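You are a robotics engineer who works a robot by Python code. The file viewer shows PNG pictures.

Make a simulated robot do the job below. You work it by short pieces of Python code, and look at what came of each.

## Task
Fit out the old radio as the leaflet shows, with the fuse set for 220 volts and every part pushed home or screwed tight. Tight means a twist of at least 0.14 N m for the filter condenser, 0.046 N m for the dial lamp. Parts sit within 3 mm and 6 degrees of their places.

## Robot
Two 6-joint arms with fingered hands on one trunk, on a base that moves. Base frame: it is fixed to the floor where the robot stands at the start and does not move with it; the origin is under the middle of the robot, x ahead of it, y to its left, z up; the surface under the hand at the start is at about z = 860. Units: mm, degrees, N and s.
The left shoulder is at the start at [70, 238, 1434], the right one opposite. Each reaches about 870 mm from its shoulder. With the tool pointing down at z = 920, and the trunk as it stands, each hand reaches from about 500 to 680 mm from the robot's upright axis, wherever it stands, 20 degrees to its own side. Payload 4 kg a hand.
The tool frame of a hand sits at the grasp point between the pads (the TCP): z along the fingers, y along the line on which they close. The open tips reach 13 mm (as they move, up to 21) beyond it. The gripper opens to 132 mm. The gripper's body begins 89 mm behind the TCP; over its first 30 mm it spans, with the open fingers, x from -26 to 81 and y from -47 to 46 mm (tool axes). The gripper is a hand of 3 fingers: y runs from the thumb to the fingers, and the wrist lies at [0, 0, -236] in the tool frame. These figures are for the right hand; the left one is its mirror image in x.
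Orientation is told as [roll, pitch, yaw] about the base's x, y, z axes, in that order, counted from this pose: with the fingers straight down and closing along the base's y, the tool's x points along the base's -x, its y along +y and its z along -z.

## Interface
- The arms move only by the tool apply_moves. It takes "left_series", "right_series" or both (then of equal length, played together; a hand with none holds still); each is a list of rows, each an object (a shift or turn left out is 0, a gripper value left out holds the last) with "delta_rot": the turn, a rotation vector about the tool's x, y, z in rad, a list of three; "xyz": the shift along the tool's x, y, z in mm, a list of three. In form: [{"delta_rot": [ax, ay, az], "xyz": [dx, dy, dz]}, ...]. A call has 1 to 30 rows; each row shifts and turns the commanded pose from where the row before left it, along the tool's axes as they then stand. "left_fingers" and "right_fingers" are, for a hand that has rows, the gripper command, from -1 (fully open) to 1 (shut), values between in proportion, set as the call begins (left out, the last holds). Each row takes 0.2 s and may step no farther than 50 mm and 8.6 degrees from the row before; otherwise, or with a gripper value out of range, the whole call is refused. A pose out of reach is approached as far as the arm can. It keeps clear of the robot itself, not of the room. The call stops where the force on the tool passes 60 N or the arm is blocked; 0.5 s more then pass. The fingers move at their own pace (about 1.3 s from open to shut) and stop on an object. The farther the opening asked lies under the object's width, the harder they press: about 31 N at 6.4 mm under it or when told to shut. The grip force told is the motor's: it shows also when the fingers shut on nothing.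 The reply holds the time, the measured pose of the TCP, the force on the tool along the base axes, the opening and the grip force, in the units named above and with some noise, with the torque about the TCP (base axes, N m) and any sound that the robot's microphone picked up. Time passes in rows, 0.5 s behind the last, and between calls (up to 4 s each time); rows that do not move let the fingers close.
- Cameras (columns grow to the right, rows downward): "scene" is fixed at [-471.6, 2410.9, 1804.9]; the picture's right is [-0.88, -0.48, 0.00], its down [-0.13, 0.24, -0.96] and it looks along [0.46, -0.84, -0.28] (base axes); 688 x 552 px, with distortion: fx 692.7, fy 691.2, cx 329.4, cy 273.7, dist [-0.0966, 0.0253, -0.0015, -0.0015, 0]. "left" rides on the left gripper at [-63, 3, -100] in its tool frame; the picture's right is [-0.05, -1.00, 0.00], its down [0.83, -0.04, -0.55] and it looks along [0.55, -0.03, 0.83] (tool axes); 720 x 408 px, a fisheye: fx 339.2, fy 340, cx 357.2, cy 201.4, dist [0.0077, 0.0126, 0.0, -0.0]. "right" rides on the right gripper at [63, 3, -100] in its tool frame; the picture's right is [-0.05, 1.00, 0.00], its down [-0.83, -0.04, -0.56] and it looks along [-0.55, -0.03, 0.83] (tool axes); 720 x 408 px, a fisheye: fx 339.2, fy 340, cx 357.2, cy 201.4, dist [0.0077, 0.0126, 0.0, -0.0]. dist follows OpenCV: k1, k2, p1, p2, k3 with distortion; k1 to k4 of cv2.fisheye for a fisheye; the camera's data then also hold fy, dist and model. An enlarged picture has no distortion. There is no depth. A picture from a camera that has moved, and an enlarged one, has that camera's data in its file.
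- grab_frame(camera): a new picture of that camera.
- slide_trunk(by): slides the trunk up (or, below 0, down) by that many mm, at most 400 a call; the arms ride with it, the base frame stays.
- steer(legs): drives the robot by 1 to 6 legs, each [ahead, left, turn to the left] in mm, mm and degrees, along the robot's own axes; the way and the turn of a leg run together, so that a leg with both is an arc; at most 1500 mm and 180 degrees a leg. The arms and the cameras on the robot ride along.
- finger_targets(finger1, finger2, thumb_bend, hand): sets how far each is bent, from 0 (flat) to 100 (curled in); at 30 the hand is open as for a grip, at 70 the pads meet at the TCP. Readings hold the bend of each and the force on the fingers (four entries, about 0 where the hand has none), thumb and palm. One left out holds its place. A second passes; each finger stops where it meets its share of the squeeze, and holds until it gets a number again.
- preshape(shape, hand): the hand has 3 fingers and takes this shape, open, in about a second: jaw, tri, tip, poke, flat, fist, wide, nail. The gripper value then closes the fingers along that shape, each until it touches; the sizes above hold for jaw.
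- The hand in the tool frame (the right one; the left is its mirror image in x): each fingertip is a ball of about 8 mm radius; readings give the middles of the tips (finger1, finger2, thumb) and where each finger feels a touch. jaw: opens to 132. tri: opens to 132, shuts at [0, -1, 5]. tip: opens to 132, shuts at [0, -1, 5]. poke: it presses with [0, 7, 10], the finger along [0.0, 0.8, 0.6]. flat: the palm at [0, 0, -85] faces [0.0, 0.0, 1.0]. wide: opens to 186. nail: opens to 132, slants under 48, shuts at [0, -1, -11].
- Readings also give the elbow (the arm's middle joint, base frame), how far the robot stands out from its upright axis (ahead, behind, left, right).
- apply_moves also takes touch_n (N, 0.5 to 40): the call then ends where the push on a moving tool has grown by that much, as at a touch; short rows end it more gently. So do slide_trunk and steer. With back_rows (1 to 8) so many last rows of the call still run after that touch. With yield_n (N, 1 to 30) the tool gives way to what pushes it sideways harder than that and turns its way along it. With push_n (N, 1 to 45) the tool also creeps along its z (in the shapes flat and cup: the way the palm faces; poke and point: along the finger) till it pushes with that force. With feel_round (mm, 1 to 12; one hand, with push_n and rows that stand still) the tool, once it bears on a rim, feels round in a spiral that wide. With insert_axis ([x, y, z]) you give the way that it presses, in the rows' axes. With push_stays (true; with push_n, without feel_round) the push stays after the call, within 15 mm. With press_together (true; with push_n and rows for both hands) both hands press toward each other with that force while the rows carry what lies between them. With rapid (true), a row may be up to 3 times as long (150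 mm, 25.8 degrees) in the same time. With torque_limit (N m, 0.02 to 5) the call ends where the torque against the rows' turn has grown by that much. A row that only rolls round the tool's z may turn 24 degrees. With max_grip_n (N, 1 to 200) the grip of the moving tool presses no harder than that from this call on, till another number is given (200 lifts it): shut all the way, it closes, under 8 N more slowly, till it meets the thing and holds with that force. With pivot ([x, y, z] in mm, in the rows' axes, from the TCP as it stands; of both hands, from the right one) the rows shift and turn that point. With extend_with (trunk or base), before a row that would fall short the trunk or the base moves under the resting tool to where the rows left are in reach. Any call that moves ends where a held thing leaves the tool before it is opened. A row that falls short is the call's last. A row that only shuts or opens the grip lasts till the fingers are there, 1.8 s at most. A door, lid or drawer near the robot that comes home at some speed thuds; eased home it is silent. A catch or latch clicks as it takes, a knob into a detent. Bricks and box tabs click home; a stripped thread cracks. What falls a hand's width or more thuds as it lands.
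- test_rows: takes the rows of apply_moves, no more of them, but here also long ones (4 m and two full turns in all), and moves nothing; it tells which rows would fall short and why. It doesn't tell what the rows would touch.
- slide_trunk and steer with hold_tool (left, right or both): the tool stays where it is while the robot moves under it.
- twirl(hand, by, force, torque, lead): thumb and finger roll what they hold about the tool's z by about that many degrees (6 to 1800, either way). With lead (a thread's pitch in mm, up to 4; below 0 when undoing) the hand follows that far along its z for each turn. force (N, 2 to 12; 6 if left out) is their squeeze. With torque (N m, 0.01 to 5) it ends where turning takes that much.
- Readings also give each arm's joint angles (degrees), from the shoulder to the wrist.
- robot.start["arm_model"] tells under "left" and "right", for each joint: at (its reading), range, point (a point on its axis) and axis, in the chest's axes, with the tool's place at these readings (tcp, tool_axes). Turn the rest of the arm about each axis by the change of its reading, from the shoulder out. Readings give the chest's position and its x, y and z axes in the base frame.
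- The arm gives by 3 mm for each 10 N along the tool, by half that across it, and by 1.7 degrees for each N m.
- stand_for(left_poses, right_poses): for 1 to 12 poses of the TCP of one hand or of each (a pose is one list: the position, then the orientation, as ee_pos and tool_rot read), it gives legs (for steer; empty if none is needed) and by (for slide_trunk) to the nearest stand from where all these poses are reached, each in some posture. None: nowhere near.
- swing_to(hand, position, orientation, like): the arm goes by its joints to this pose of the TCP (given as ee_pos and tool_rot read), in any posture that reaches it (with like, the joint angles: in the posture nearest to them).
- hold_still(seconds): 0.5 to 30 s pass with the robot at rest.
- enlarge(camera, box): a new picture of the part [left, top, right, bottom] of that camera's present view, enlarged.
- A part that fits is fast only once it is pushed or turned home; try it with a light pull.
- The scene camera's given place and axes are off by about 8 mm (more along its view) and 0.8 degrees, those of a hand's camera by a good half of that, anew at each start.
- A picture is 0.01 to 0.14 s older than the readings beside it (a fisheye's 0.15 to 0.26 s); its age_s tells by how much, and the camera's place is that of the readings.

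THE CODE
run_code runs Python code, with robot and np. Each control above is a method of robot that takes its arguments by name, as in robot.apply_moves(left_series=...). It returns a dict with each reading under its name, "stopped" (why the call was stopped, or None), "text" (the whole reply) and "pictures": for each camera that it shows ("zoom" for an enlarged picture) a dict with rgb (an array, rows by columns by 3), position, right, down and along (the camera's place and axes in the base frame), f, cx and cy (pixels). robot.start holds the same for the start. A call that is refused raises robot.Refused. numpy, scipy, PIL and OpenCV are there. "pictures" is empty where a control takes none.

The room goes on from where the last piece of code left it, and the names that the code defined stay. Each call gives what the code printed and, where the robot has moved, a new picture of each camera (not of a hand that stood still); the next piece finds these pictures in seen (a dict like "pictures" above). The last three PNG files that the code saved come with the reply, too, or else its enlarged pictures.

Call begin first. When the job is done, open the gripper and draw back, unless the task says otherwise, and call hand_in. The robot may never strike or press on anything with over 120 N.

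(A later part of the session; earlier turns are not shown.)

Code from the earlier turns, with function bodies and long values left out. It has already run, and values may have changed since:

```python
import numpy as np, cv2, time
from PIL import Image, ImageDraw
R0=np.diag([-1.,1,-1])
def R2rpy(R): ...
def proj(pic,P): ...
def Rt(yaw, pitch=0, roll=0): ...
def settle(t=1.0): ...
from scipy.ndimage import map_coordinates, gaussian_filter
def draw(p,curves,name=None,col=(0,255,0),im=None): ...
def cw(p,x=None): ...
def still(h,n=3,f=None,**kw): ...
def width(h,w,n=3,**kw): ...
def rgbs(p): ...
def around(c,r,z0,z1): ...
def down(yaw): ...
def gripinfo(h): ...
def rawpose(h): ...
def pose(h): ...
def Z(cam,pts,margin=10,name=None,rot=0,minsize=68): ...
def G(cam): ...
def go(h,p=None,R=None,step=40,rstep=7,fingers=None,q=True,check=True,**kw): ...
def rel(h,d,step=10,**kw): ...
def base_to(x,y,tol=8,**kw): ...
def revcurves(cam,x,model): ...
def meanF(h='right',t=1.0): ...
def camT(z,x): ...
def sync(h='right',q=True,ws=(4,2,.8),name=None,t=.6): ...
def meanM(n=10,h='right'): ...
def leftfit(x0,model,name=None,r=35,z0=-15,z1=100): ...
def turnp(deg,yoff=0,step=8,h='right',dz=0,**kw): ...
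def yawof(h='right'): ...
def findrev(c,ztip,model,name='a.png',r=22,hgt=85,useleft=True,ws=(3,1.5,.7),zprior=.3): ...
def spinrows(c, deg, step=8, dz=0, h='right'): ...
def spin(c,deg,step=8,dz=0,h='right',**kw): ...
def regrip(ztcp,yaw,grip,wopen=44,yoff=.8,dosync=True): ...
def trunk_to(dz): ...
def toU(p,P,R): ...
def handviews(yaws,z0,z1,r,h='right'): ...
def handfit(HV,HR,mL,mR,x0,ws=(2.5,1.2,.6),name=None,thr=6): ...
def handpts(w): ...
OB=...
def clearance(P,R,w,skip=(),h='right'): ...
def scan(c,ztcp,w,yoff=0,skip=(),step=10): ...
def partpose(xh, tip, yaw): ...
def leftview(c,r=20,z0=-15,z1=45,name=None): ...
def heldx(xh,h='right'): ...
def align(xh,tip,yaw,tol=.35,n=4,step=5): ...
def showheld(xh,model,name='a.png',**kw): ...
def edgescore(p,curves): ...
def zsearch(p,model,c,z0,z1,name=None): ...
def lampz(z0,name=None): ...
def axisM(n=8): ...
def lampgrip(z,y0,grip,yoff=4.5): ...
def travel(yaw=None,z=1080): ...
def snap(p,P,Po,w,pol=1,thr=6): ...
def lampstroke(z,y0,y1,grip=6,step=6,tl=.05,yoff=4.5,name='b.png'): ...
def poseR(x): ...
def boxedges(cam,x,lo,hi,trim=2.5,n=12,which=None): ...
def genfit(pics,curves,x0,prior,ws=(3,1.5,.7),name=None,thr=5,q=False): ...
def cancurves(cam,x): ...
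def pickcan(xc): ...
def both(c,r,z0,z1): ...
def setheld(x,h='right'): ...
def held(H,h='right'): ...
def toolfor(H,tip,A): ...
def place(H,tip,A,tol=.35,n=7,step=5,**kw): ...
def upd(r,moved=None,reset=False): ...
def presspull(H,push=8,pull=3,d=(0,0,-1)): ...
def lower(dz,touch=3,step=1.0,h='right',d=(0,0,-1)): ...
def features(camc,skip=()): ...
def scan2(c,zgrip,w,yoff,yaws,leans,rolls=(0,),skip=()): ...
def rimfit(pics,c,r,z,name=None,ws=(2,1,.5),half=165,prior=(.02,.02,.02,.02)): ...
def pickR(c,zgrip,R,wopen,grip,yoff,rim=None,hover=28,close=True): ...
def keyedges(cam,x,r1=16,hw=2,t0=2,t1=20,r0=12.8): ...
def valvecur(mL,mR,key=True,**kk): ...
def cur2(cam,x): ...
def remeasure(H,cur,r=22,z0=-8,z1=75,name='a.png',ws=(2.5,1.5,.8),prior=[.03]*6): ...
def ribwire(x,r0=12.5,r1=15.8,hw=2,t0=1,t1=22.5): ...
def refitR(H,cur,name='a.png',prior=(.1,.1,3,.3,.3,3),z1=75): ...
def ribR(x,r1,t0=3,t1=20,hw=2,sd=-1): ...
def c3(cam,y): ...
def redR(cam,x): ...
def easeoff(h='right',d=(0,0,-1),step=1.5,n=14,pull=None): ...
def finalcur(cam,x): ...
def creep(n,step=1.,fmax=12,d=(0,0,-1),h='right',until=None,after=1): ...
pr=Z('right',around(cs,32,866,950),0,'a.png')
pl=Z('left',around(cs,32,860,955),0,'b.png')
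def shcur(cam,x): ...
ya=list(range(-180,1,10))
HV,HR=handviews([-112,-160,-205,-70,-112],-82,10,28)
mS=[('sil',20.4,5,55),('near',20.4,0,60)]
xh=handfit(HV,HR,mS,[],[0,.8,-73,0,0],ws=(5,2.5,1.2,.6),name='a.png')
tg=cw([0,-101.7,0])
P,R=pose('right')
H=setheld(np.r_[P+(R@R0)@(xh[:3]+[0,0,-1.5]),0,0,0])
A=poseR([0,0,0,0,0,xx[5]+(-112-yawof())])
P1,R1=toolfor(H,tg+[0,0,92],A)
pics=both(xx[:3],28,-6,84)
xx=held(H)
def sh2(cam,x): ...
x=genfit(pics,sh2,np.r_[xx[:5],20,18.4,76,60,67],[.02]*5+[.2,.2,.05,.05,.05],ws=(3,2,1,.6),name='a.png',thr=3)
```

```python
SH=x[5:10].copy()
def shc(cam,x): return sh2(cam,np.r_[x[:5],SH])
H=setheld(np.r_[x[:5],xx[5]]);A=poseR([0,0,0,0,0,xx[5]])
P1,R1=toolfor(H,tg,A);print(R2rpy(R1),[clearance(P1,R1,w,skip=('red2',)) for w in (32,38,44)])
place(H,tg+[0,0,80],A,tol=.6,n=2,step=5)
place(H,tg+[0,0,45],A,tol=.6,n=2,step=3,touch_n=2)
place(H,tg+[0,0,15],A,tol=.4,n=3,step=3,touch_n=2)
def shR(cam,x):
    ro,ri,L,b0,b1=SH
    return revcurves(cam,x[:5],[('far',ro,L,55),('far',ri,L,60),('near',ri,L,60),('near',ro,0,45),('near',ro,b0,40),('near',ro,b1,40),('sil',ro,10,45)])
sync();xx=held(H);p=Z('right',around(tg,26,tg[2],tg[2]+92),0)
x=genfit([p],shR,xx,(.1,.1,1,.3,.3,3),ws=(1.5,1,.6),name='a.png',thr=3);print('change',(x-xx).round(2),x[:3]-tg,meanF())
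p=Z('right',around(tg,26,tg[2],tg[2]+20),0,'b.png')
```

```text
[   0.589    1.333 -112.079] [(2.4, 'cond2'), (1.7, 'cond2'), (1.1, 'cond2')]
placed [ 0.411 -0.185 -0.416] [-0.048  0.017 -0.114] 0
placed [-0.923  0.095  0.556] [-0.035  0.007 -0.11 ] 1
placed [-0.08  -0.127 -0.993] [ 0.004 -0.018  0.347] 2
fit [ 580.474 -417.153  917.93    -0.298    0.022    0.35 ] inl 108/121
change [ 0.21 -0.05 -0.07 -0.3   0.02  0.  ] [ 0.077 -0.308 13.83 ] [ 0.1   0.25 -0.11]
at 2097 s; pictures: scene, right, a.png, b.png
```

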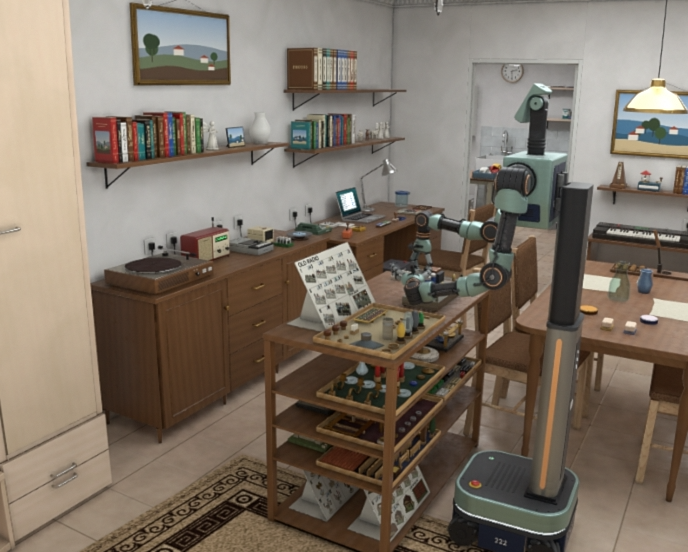

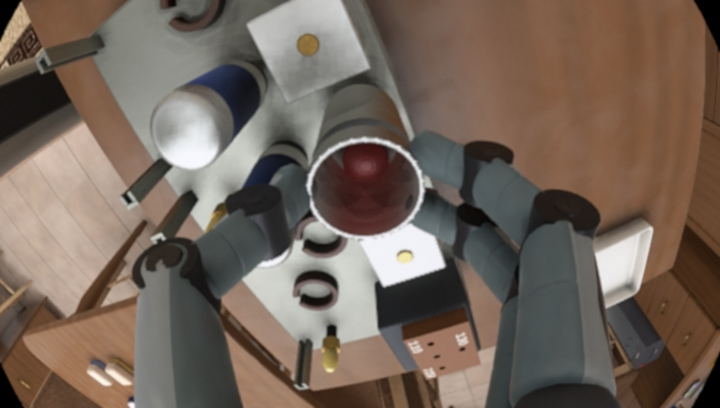

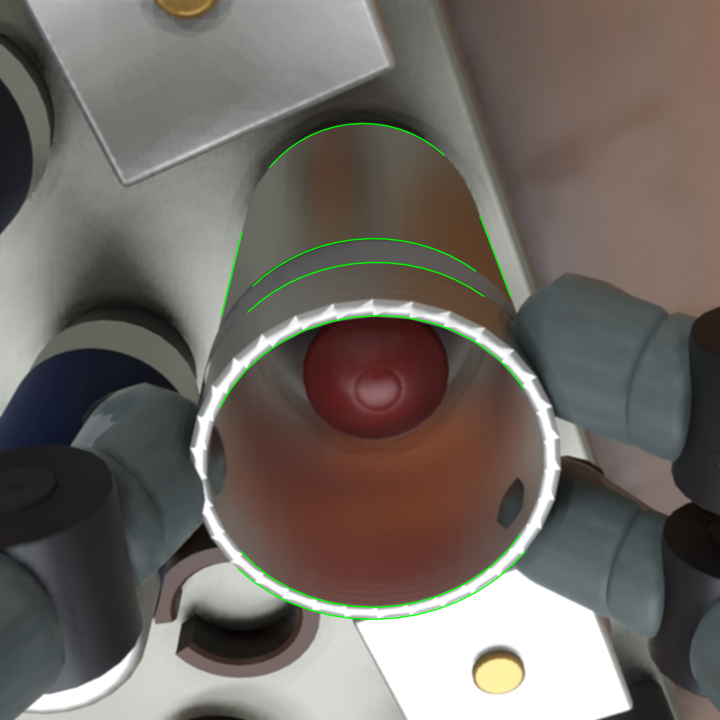

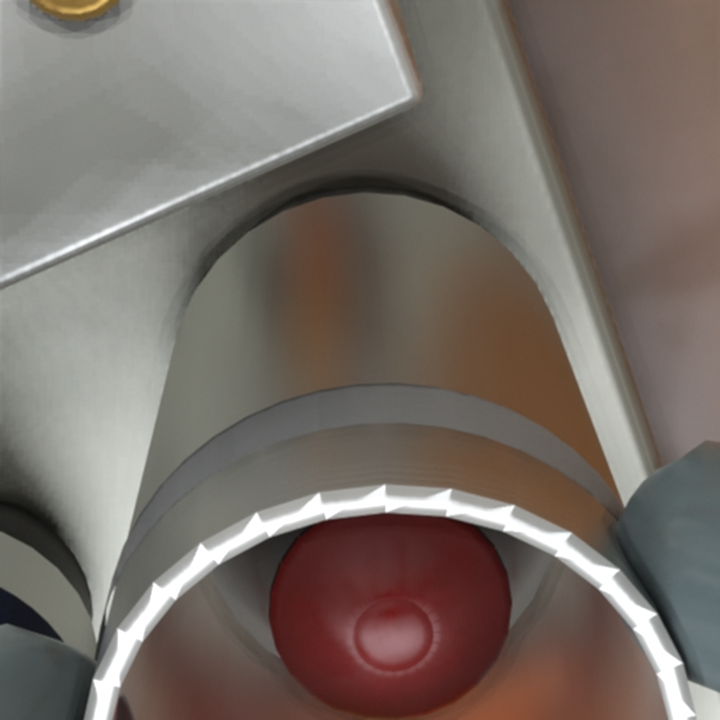

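```python
H=setheld(x)
for dk in (-6,-3,0,3,6):
    P1,R1=toolfor(H,tg,poseR([0,0,0,0,0,x[5]+dk]));print(dk,R2rpy(R1).round(1),[clearance(P1,R1,w,skip=('red2',)) for w in (32,38,44)])
r=lower(8,2,.6);sync();print(held(H)[:3]-tg,meanF());gripinfo('right')
```

```text
-6 [   0.3    1.2 -117.8] [(1.9, 'coil2'), (1.3, 'coil2'), (0.9, 'coil2')]
-3 [   0.3    1.2 -114.8] [(3.0, 'coil2'), (2.5, 'coil2'), (2.4, 'coil2')]
0 [   0.3    1.2 -111.8] [(2.7, 'cond2'), (1.9, 'cond2'), (1.4, 'cond2')]
3 [   0.3    1.2 -108.8] [(1.7, 'cond2'), (0.9, 'cond2'), (0.3, 'cond2')]
6 [   0.3    1.2 -105.8] [(0.9, 'cond2'), (0.1, 'cond2'), (-0.9, 'cond2')]
moved [ 0.1  0.  -8. ] F [-0.6, 1.1, -0.1] stop 
[0.815 0.578 5.861] [ 0.3   0.02 -0.32]
w 32.5 g 14.1 ff [8.0, 7.0, 0.0, 0.0, 14.4, 0.0] tips [[11.4, 25.0, 4.8], [-11.6, 24.6, 5.1], [0.1, -23.9, 4.0]]
at 2102 s; pictures: scene, right, 4714_zoom.png, 4716_zoom.png
```

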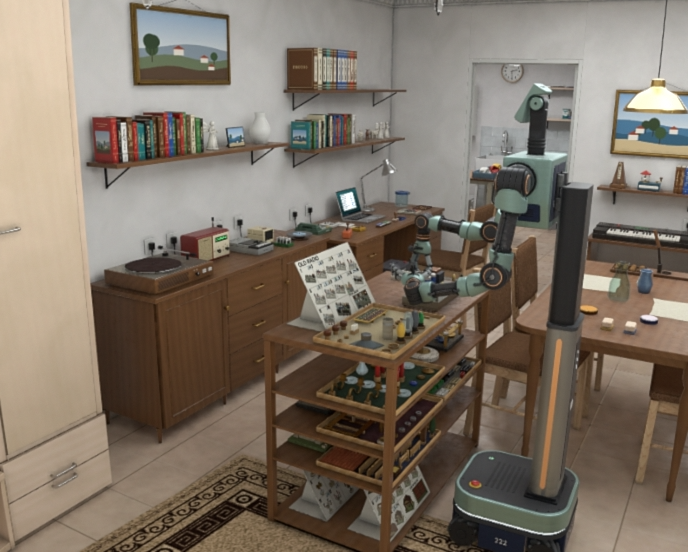

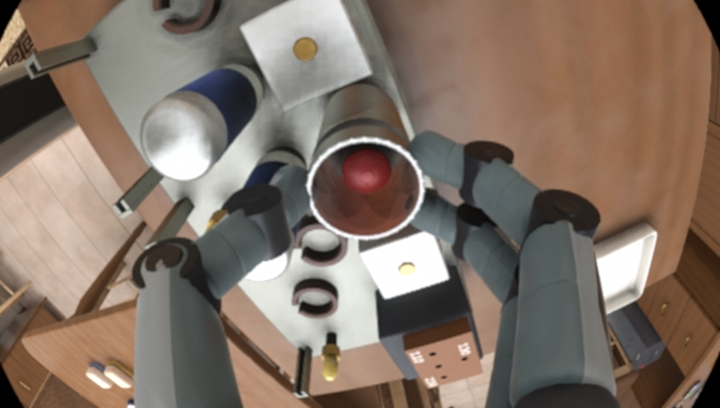

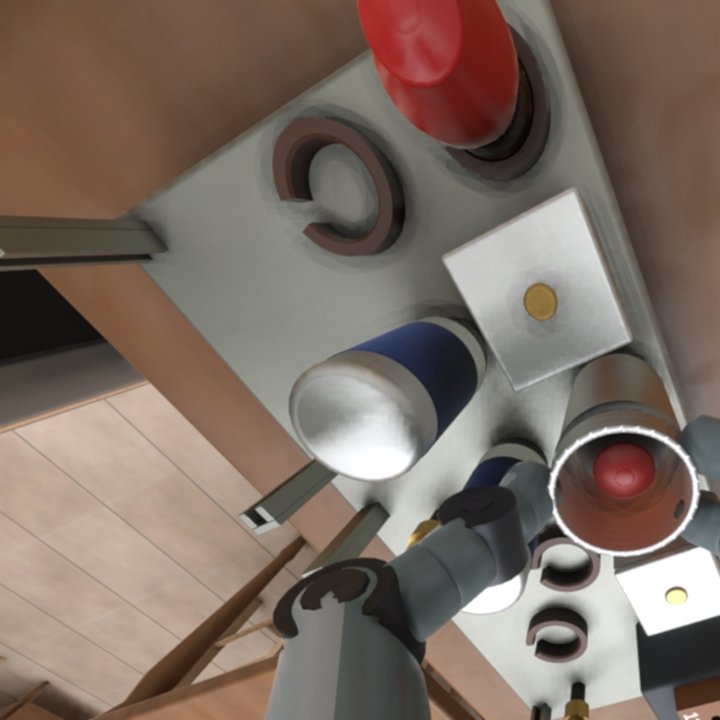

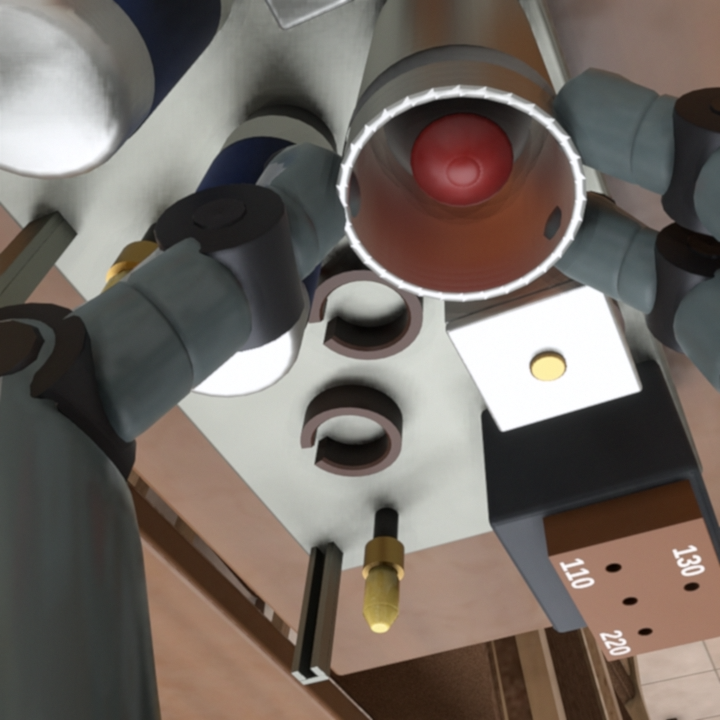

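```python
spin(tg,2.0,1);sync()
ok=creep(12,1.,9,until='snap',after=1);sync();print(ok,held(H)[:3]-tg);gripinfo('right')
pics=both(tg,26,0,90)
Image.fromarray(np.hstack([draw(p,[P for P,Po in shc(p['position'],np.r_[tg,0,0])]) for i,p in enumerate(pics)])).save('a.png')
```

```text
0 [ 0.1 -0.1  0.2] z 984.9 w 32.5
1 [ 0.  -0.4 -0. ] z 982.9 w 32.4
2 [-0.1 -0.4 -0.1] z 982.4 w 32.4
3 [ 0.3 -0.5 -0.3] z 982.1 w 32.4
4 [ 0.  -0.2 -0.6] z 980.8 w 32.4
5 [ 0.2 -0.1 -0.5] z 979.9 w 32.4
6 [0.  0.1 0.4] z 978.1 w 32.4
7 [0.4 0.3 2.1] z 977.9 w 32.1
8 [-0.1 -0.1  4.1] z 977.7 w 32.2
9 [-0.   0.6  6.2] z 978.6 w 32.6
10 [-0.3  0.6  7.6] z 978.4 w 32.5
11 [-1.8 -0.1  9.6] z 978.2 w 32.9
False [ 1.429  0.92  -0.957]
w 32.9 g 14.0 ff [8.0, 7.0, 0.1, 0.0, 16.0, 0.1] tips [[11.4, 25.0, 4.8], [-12.0, 23.9, 4.9], [0.1, -24.4, 3.2]]
at 2119 s; pictures: scene, right, a.png
```

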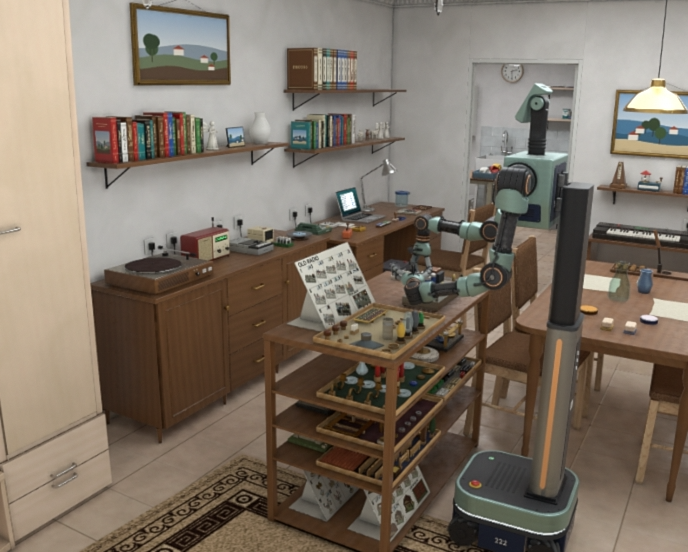

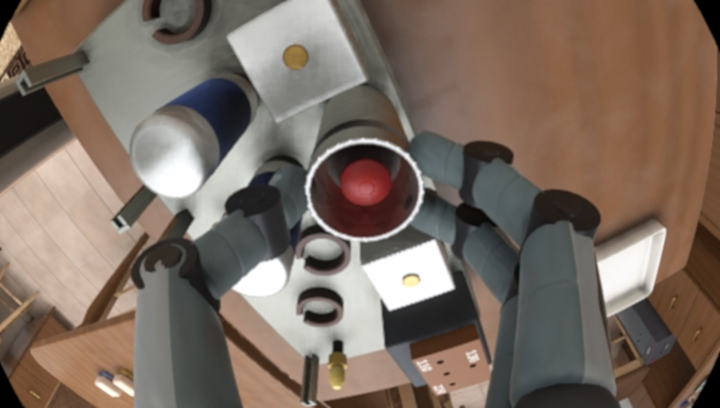

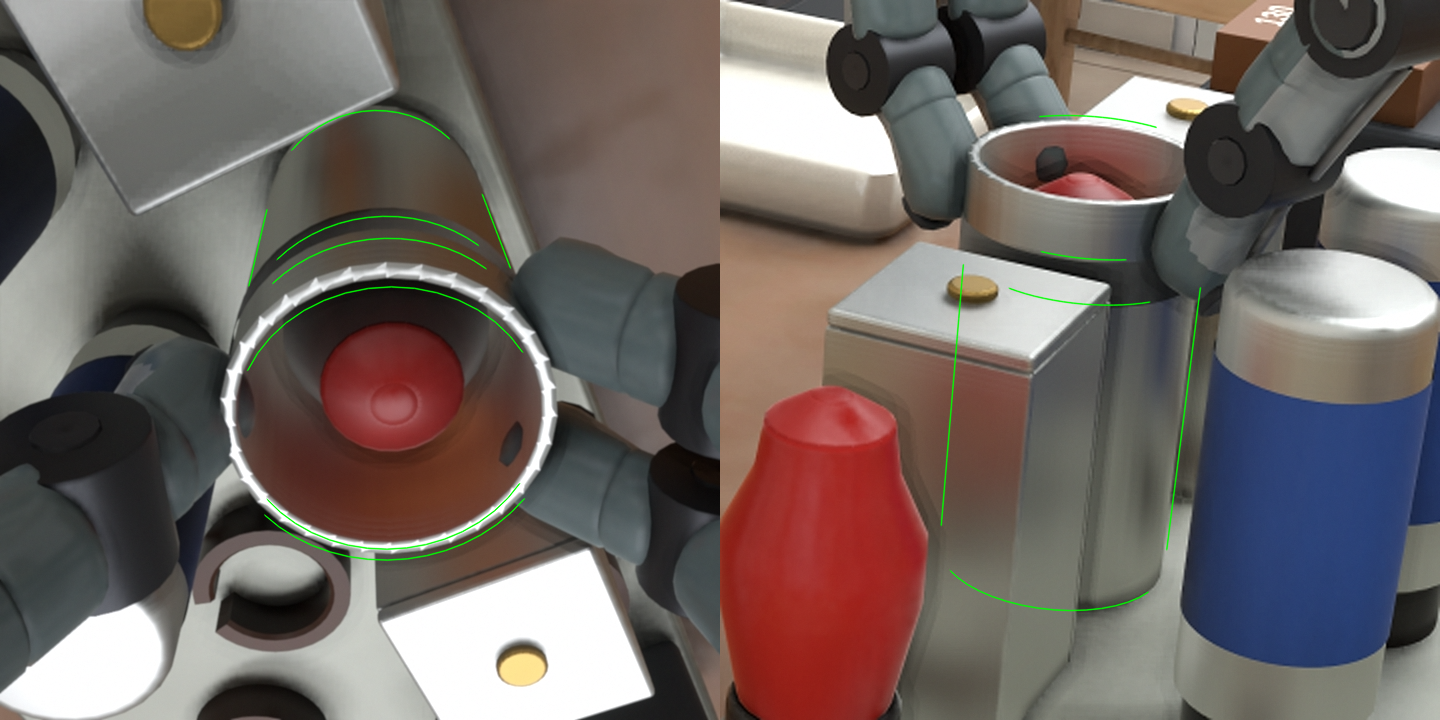

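```python
F=easeoff(n=8);sync();print(held(H)[:3]-tg)
for i in range(4):
    rel('right',[0,0,.8],check=False);F=meanF(t=.5);print(F,rawpose('right')[0][2])
    if F[2]<-2.5: break
sync();print(held(H)[:3]-tg)
pl=leftview(tg,26,0,90);draw(pl,[P for P,Po in shc(pl['position'],np.r_[tg,0,0])],'a.png')
```

```text
eased 4 [-0.1  0.2  0.2]
[-0.004  0.378  0.05 ]
[-0.18 -0.19 -0.04] 980.0
[ 0.13  0.04 -0.12] 979.9
[ 0.1  -0.02 -0.1 ] 979.9
[ 0.16  0.02 -0.08] 979.9
[0.57  0.482 2.176]
at 2130 s; pictures: scene, right, a.png
```

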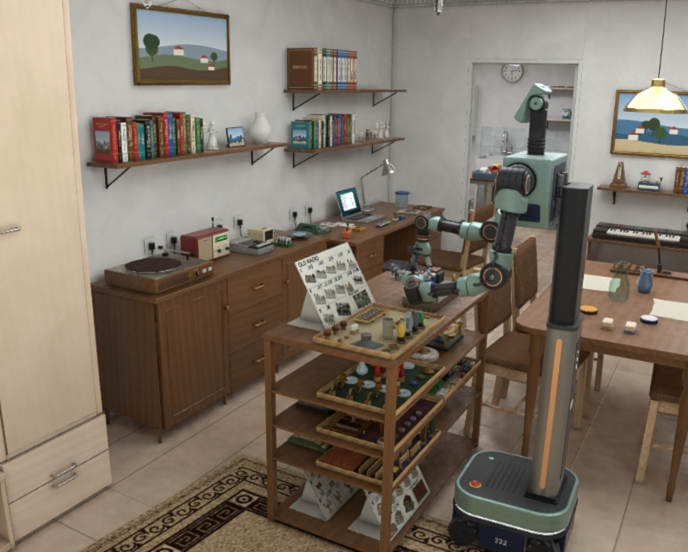

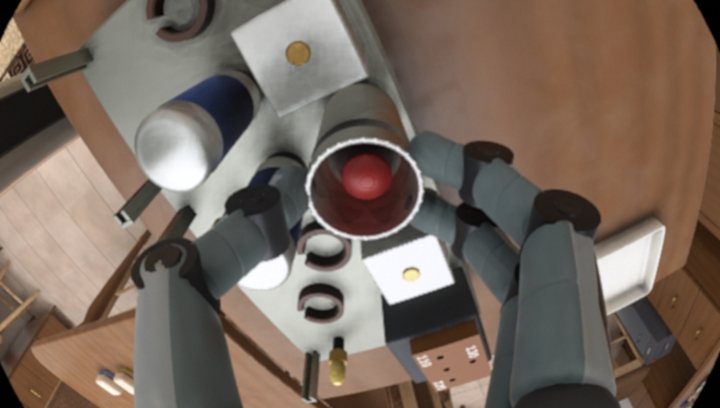

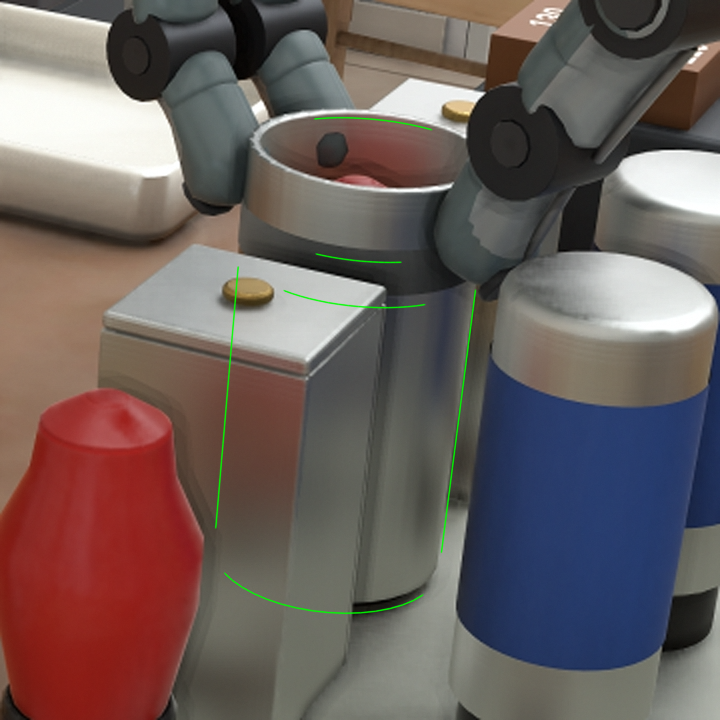

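```python
rel('right',[-.3,-.3,0],check=False)
ok=creep(12,1.3,17,until='snap',after=0);sync();print(ok,held(H)[:3]-tg);gripinfo('right')
pl=leftview(tg,26,0,90);draw(pl,[P for P,Po in shc(pl['position'],np.r_[tg,0,0])],'a.png')
```

```text
0 [ 0.5 -0.3 -0.2] z 980.7 w 32.3
1 [ 0.5 -0.3  0.2] z 979.5 w 32.3
2 [0.5 0.4 1.7] z 979.5 w 32.3
3 [0.3 0.2 3.5] z 979.3 w 32.3
4 [-1.3 -0.3  6. ] z 979.1 w 32.3
5 [-1.6  0.2  8.1] z 977.5 w 32.3
6 [-1.6  0.2  9.8] z 977.4 w 32.3
7 [-1.8  0.2 11.3] z 977.2 w 32.8
8 [-2.4  0.4 14.2] z 977.9 w 32.7
9 [-2.4  0.4 13.9] z 976.8 w 33.1
10 [-2.3 -0.2 14.1] z 975.2 w 33.1
11 [-2.3  0.2 14.5] z 975.2 w 33.1
False [ 0.987  0.587 -4.131]
w 33.1 g 13.9 ff [7.9, 8.0, 0.0, 0.0, 16.7, 0.0] tips [[12.2, 24.0, 5.0], [-12.2, 24.1, 4.8], [0.1, -24.4, 3.2]]
at 2146 s; pictures: scene, right, a.png
```

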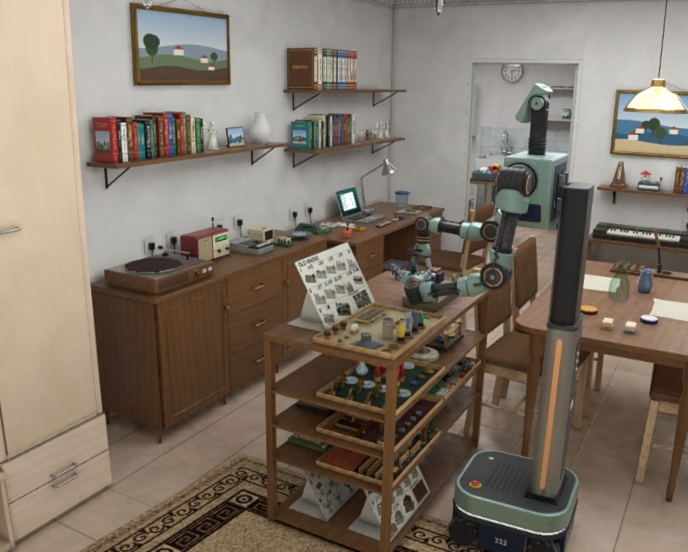

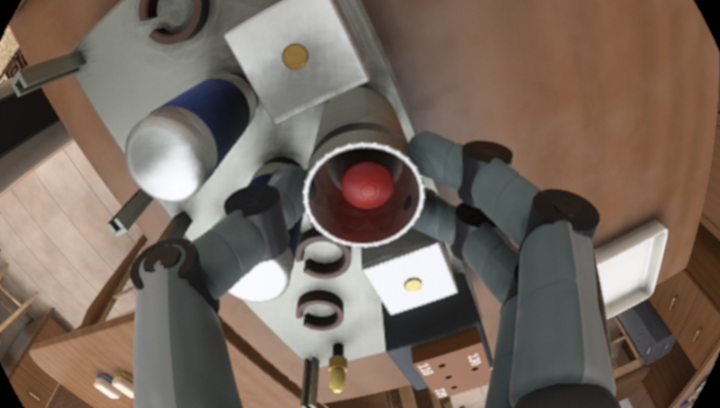

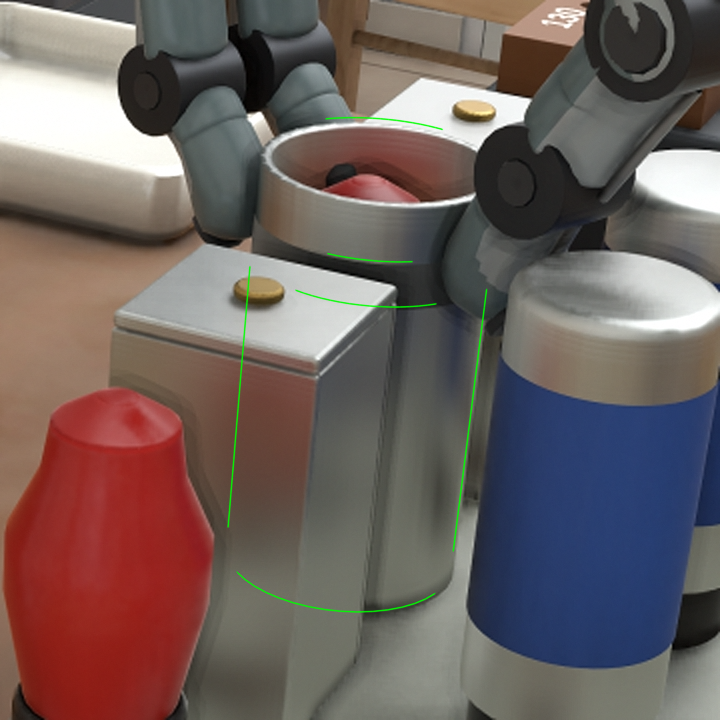

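```python
F=easeoff(n=10)
width('right',42,5);print(meanF());gripinfo('right')
r=rel('right',[0,0,25],2.5,touch_n=4);print(r['stopped'])
go('right',[tg[0],tg[1],1040],Rt(-104,0))
pics=both(tg,26,0,90)
def shF(cam,x):
    ro,ri,L,b0,b1=SH;left=np.hypot(*(cam-x[:3])[:2])>140
    if left: return revcurves(cam,x[:5],[('near',ri,L,60),('far',ri,L,50),('near',ro,b1,30)])
    return revcurves(cam,x[:5],[('far',ro,L,90),('far',ri,L,60),('near',ri,L,60),('near',ro,0,35),('near',ro,b0,40),('near',ro,b1,40)])
x=genfit(pics,shF,np.r_[tg,0,0],[.1]*5,ws=(2,1,.6),name='a.png',thr=3);print(x[:3]-tg)
OB['red2']=('cyl',0,-101.7,20.5,77)
```

```text
eased 6 [ 0.  -0.1  0.6]
[ 0.1  -0.44  0.23]
w 40.8 g 0.1 ff [0.0, 0.0, 0.0, 0.0, 0.0, 0.1] tips [[12.0, 29.3, 5.1], [-11.6, 29.0, 5.4], [0.2, -29.7, 5.4]]
None
fit [ 579.433 -416.635  903.528    0.24     0.085] inl 105/141
[-0.965  0.21  -0.572]
at 2160 s; pictures: scene, right, a.png
```

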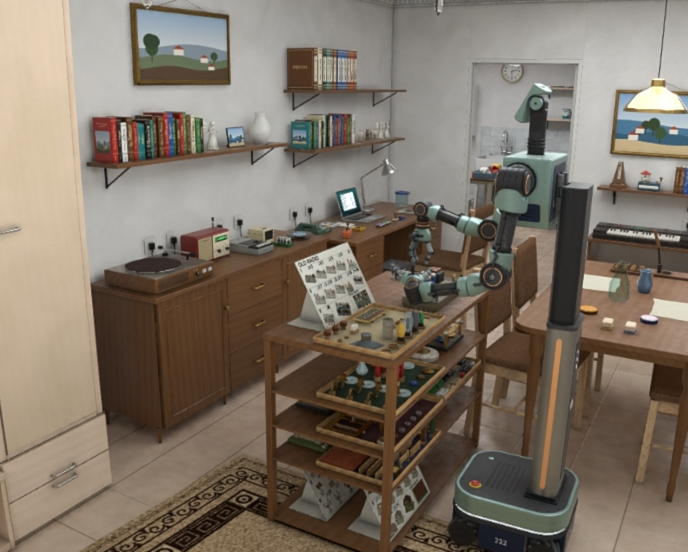

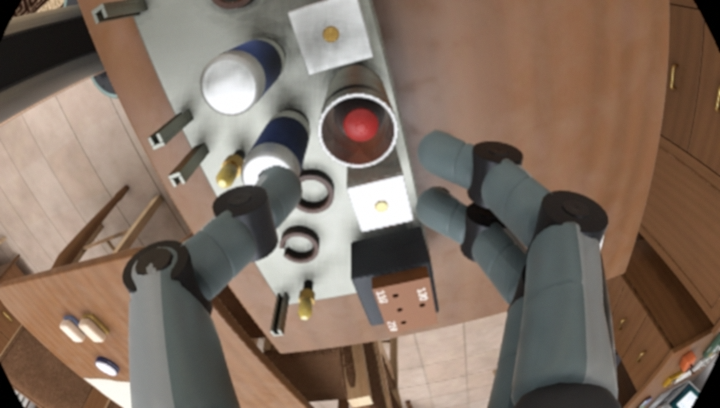

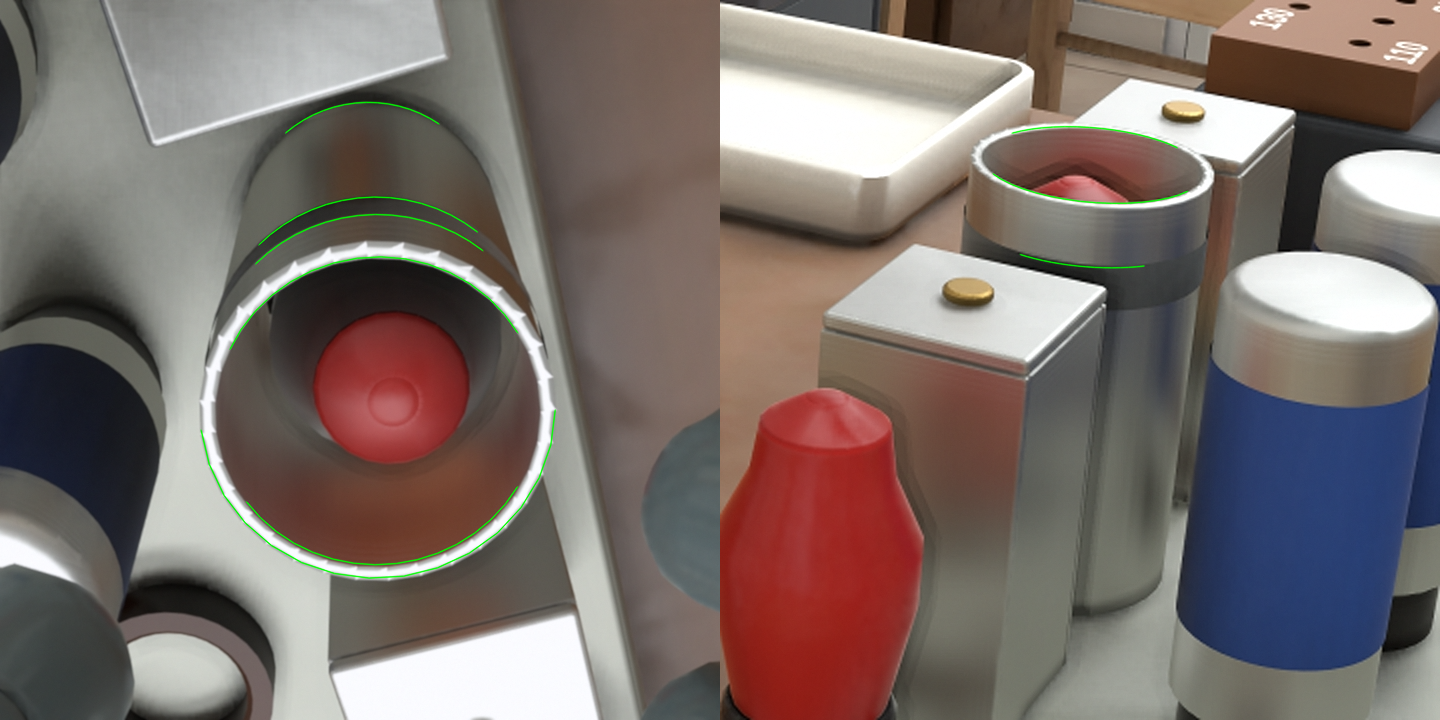

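```python
go('right',[565,-420,1085],down(-104));travel(-170,1085)
base_to(-50,430)
go('right',[500,119,1040],down(-170));settle(.7)
def tubefit(c,z=941.5,name='b.png'):
    p=Z('right',around(c,27,z-10,z+5),3)
    def cur(cam,x): return revcurves(cam,np.r_[x[:3],0,0],[('far',20.35,0,100),('far',18.5,0,80),('near',18.5,0,80),('near',20.35,-10.5,45),('near',20.35,-18.5,45)])
    # coarse search first
    best=None;gm=rgbs(p);gr=np.sqrt(sum(np.gradient(g,axis=0)**2+np.gradient(g,axis=1)**2 for g in gm))
    for dx in np.arange(-6,6.1,.5):
        for dy in np.arange(-6,6.1,.5):
            uv=np.vstack([proj(p,P) for P,Po in cur(p['position'],[c[0]+dx,c[1]+dy,z])]);s=np.minimum(map_coordinates(gr,[uv[:,1],uv[:,0]],order=1),15).mean()
            if best is None or s>best[0]: best=(s,c[0]+dx,c[1]+dy)
    return genfit([p],cur,[best[1],best[2],z],[.02,.02,.1],ws=(.8,.6),name=name,thr=3)
x=tubefit([500,119])
```

```text
base [-50.4, 438.9, -0.4]
fit [501.827 118.524 941.595] inl 68/73
at 2170 s; pictures: scene, right, left, b.png
```

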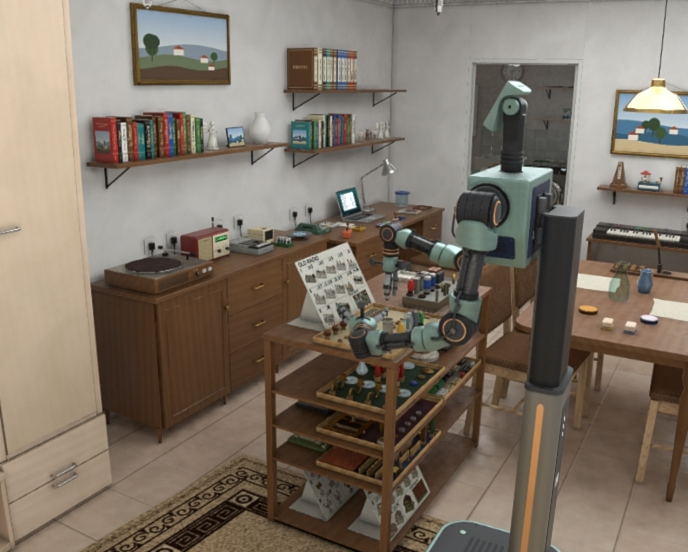

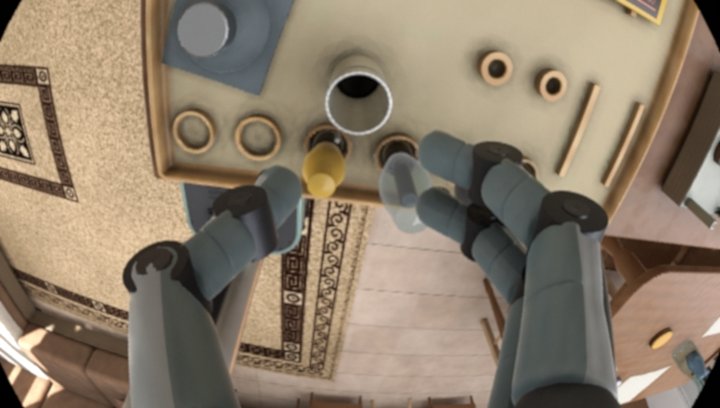

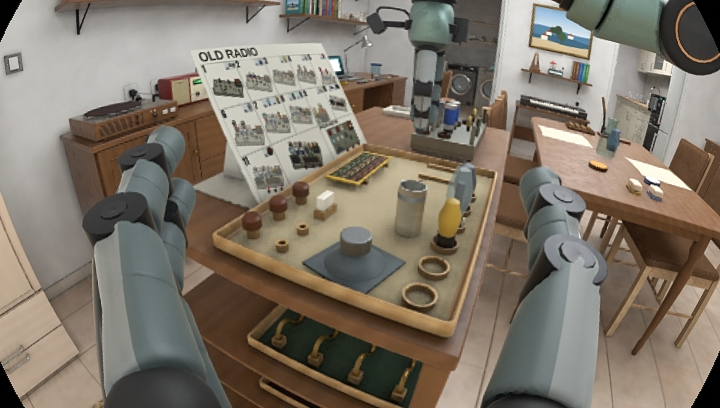

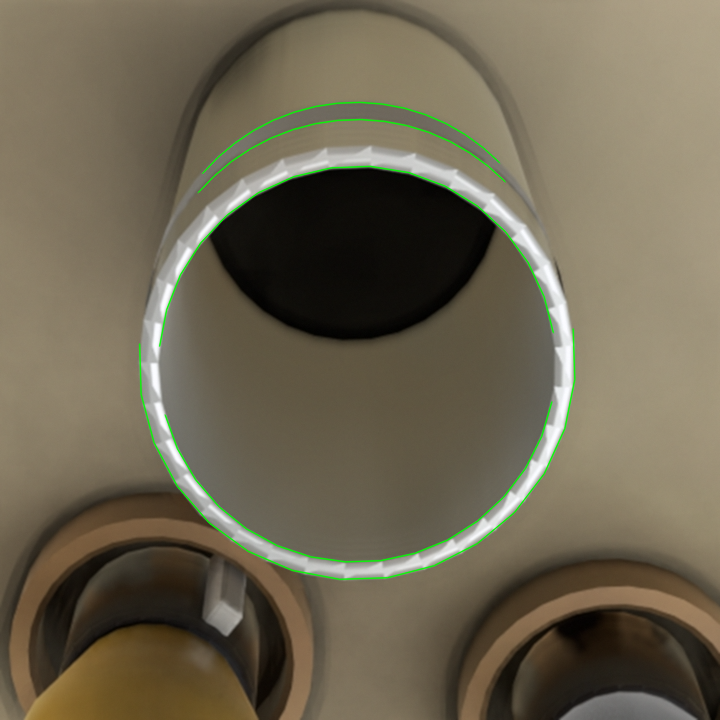

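```python
pAm=Z('right',around([438,137],26,866,945),0);pGl=Z('right',around([435,75],28,866,970),0)
c=x[:2]
pickR(c,931,down(-170),52,16,1.0,close=False)
x=tubefit(c);print(x[:2]-c)
P,R=pose('right')
if np.hypot(*(x[:2]-c))>.6: go('right',P+np.r_[.8*(x[:2]-c),0],R)
still('right',7,1.0,max_grip_n=18);still('right',4);gripinfo('right');print(meanF(t=.5))
r=rel('right',[0,0,15],3);r=rel('right',[0,0,110],10);gripinfo('right')
travel(-80,1085);base_to(0,-25);sync()
tg=cw([0,0,0]);P,R=pose('right')
H=setheld(np.r_[P+R@[0,1.5,70],0,0,0]);A=poseR([0,0,0,0,0,0])
P1,R1=toolfor(H,tg+[0,0,92],A);go('right',P1,R1)
H,pics=remeasure(H,shc,r=28,z0=-6,z1=84,ws=(4,2.5,1.5,.7));print(held(H)[:3]-tg,held(H)[3:])
```

```text
fit [501.519 118.374 940.554] inl 59/68
[-0.308 -0.15 ]
w 32.9 g 14.3 ff [6.6, 6.3, 0.0, 0.0, 12.8, 0.0] tips [[11.6, 24.5, 4.4], [-12.6, 26.6, 5.0], [-0.2, -24.0, 4.4]]
[-0.15  0.13  0.17]
w 32.9 g 13.7 ff [6.7, 6.5, 0.1, 0.0, 12.9, 0.0] tips [[11.6, 24.5, 4.4], [-12.6, 26.6, 5.0], [-0.2, -24.0, 4.4]]
base [-0.8, -17.8, -0.1]
fit [ 584.076 -314.489  996.823    0.72     0.169    0.061] inl 161/182
change [-0.17 -0.73 -0.26  0.77  0.13  0.  ]
[-0.201  0.73  92.723] [0.72  0.169 0.061]
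at 2196 s; pictures: scene, right, left, b.png, a.png
```

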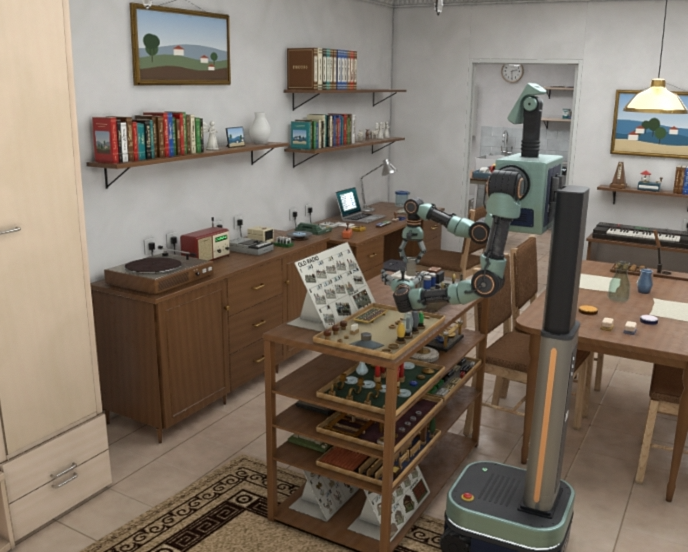

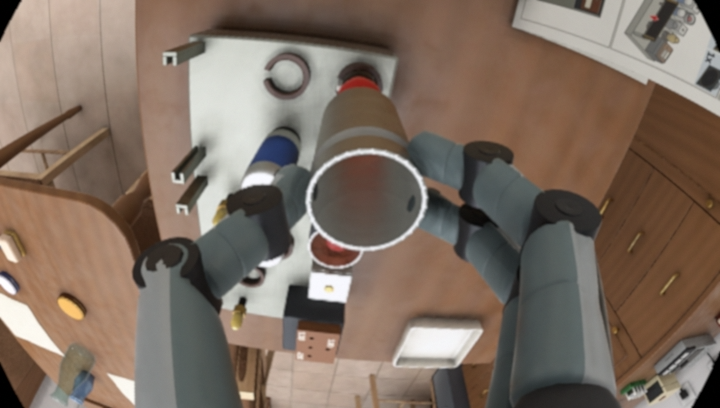

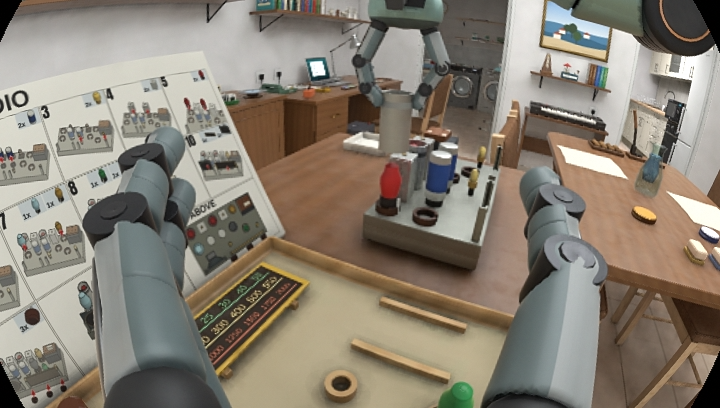

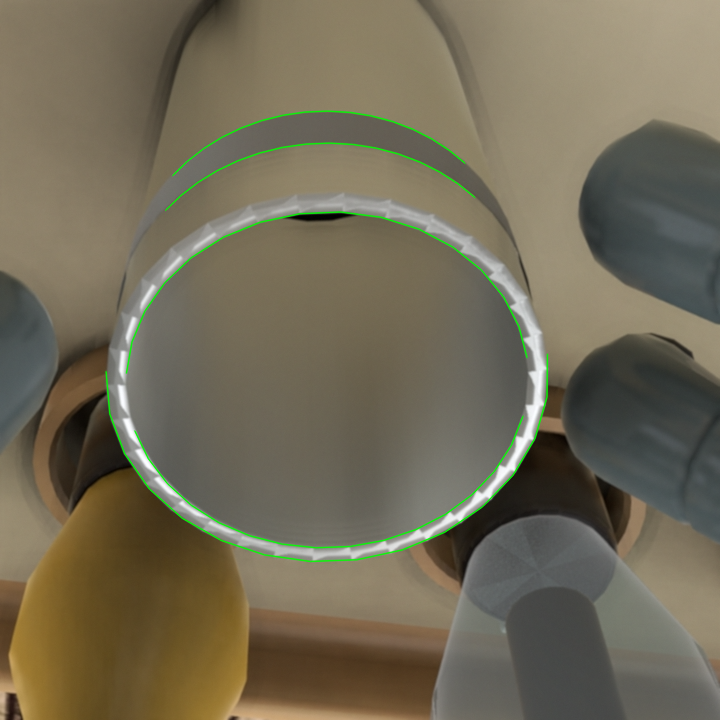

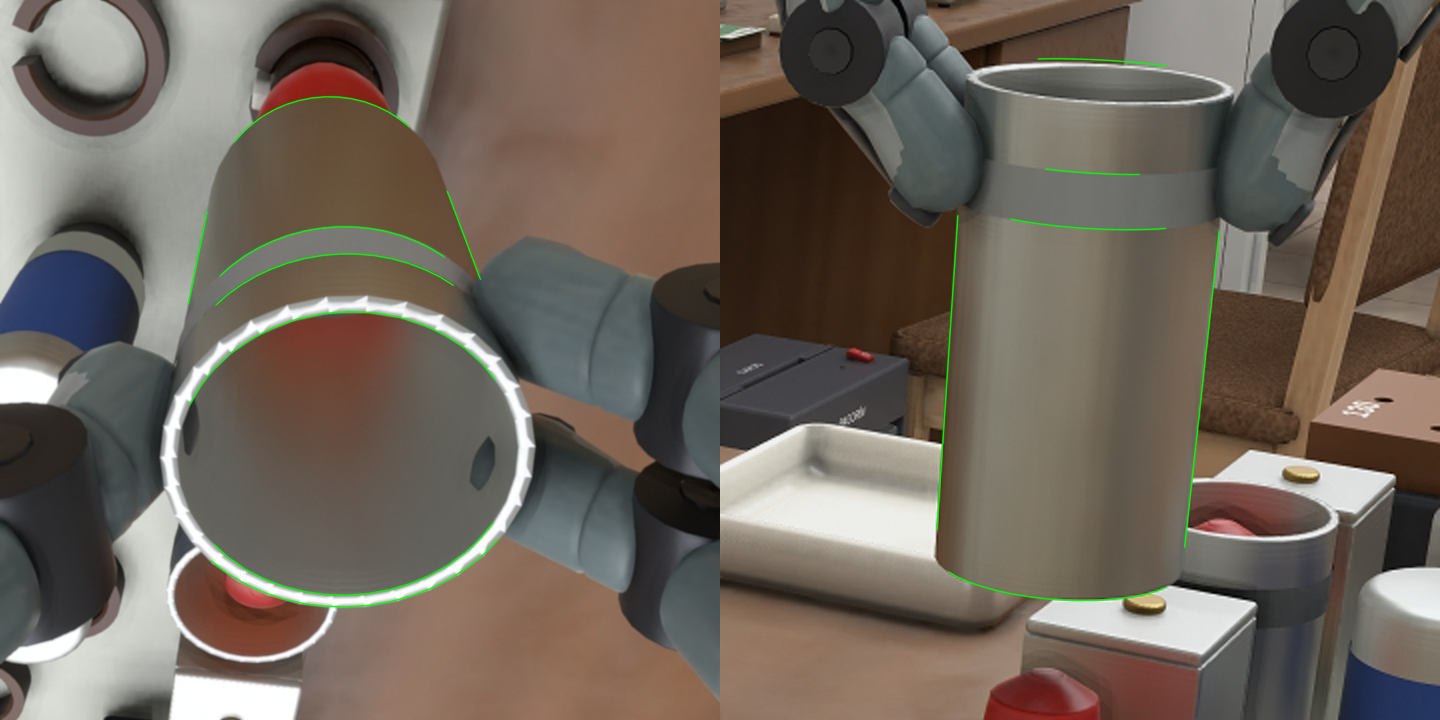

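```python
place(H,tg+[0,0,80],A,tol=.6,n=2,step=5)
place(H,tg+[0,0,45],A,tol=.8,n=1,step=3,touch_n=2)
place(H,tg+[0,0,15],A,tol=.4,n=3,step=3,touch_n=2)
H,pics=remeasure(H,shc,r=28,z0=-6,z1=84,ws=(1.5,.7),name='b.png');print(held(H)[:3]-tg,held(H)[3:])
if np.hypot(*(held(H)[:2]-tg[:2]))>.45: place(H,tg+[0,0,14],A,tol=.4,n=3,step=3,touch_n=2)
r=lower(11,2,.6);sync();print(held(H)[:3]-tg,meanF());gripinfo('right')
if held(H)[2]-tg[2]<6:
    ok=creep(14,1.4,16,until='snap',after=0);sync();print(ok,held(H)[:3]-tg);gripinfo('right')
pl=leftview(tg,26,0,90);draw(pl,[P for P,Po in shc(pl['position'],np.r_[tg,0,0])],'a.png')
```

```text
placed [ 0.124 -0.428 -0.559] [-0.249 -0.058 -0.114] 1
placed [-0.268 -0.361 -0.047] [ 0.204  0.123 -0.166] 0
placed [-0.185  0.317  0.15 ] [0.222 0.033 0.26 ] 0
fit [ 584.055 -314.969  919.194    0.251    0.041    0.27 ] inl 173/191
change [-0.1  -0.03 -0.07  0.05  0.    0.  ]
[-0.221  0.25  15.094] [0.251 0.041 0.27 ]
moved [-0.4 -1.6 -3.9] F [0.2, 0.4, 0.2] stop stopped in row 9 (right hand): the force on the tool changed
[-0.232 -1.13  10.951] [-0.03  0.08 -0.19]
w 32.4 g 18.4 ff [8.3, 8.2, 0.0, 0.1, 15.8, 0.1] tips [[11.6, 24.5, 4.4], [-12.2, 25.5, 4.4], [-0.2, -24.0, 4.4]]
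at 2210 s; pictures: scene, right, b.png, a.png
```

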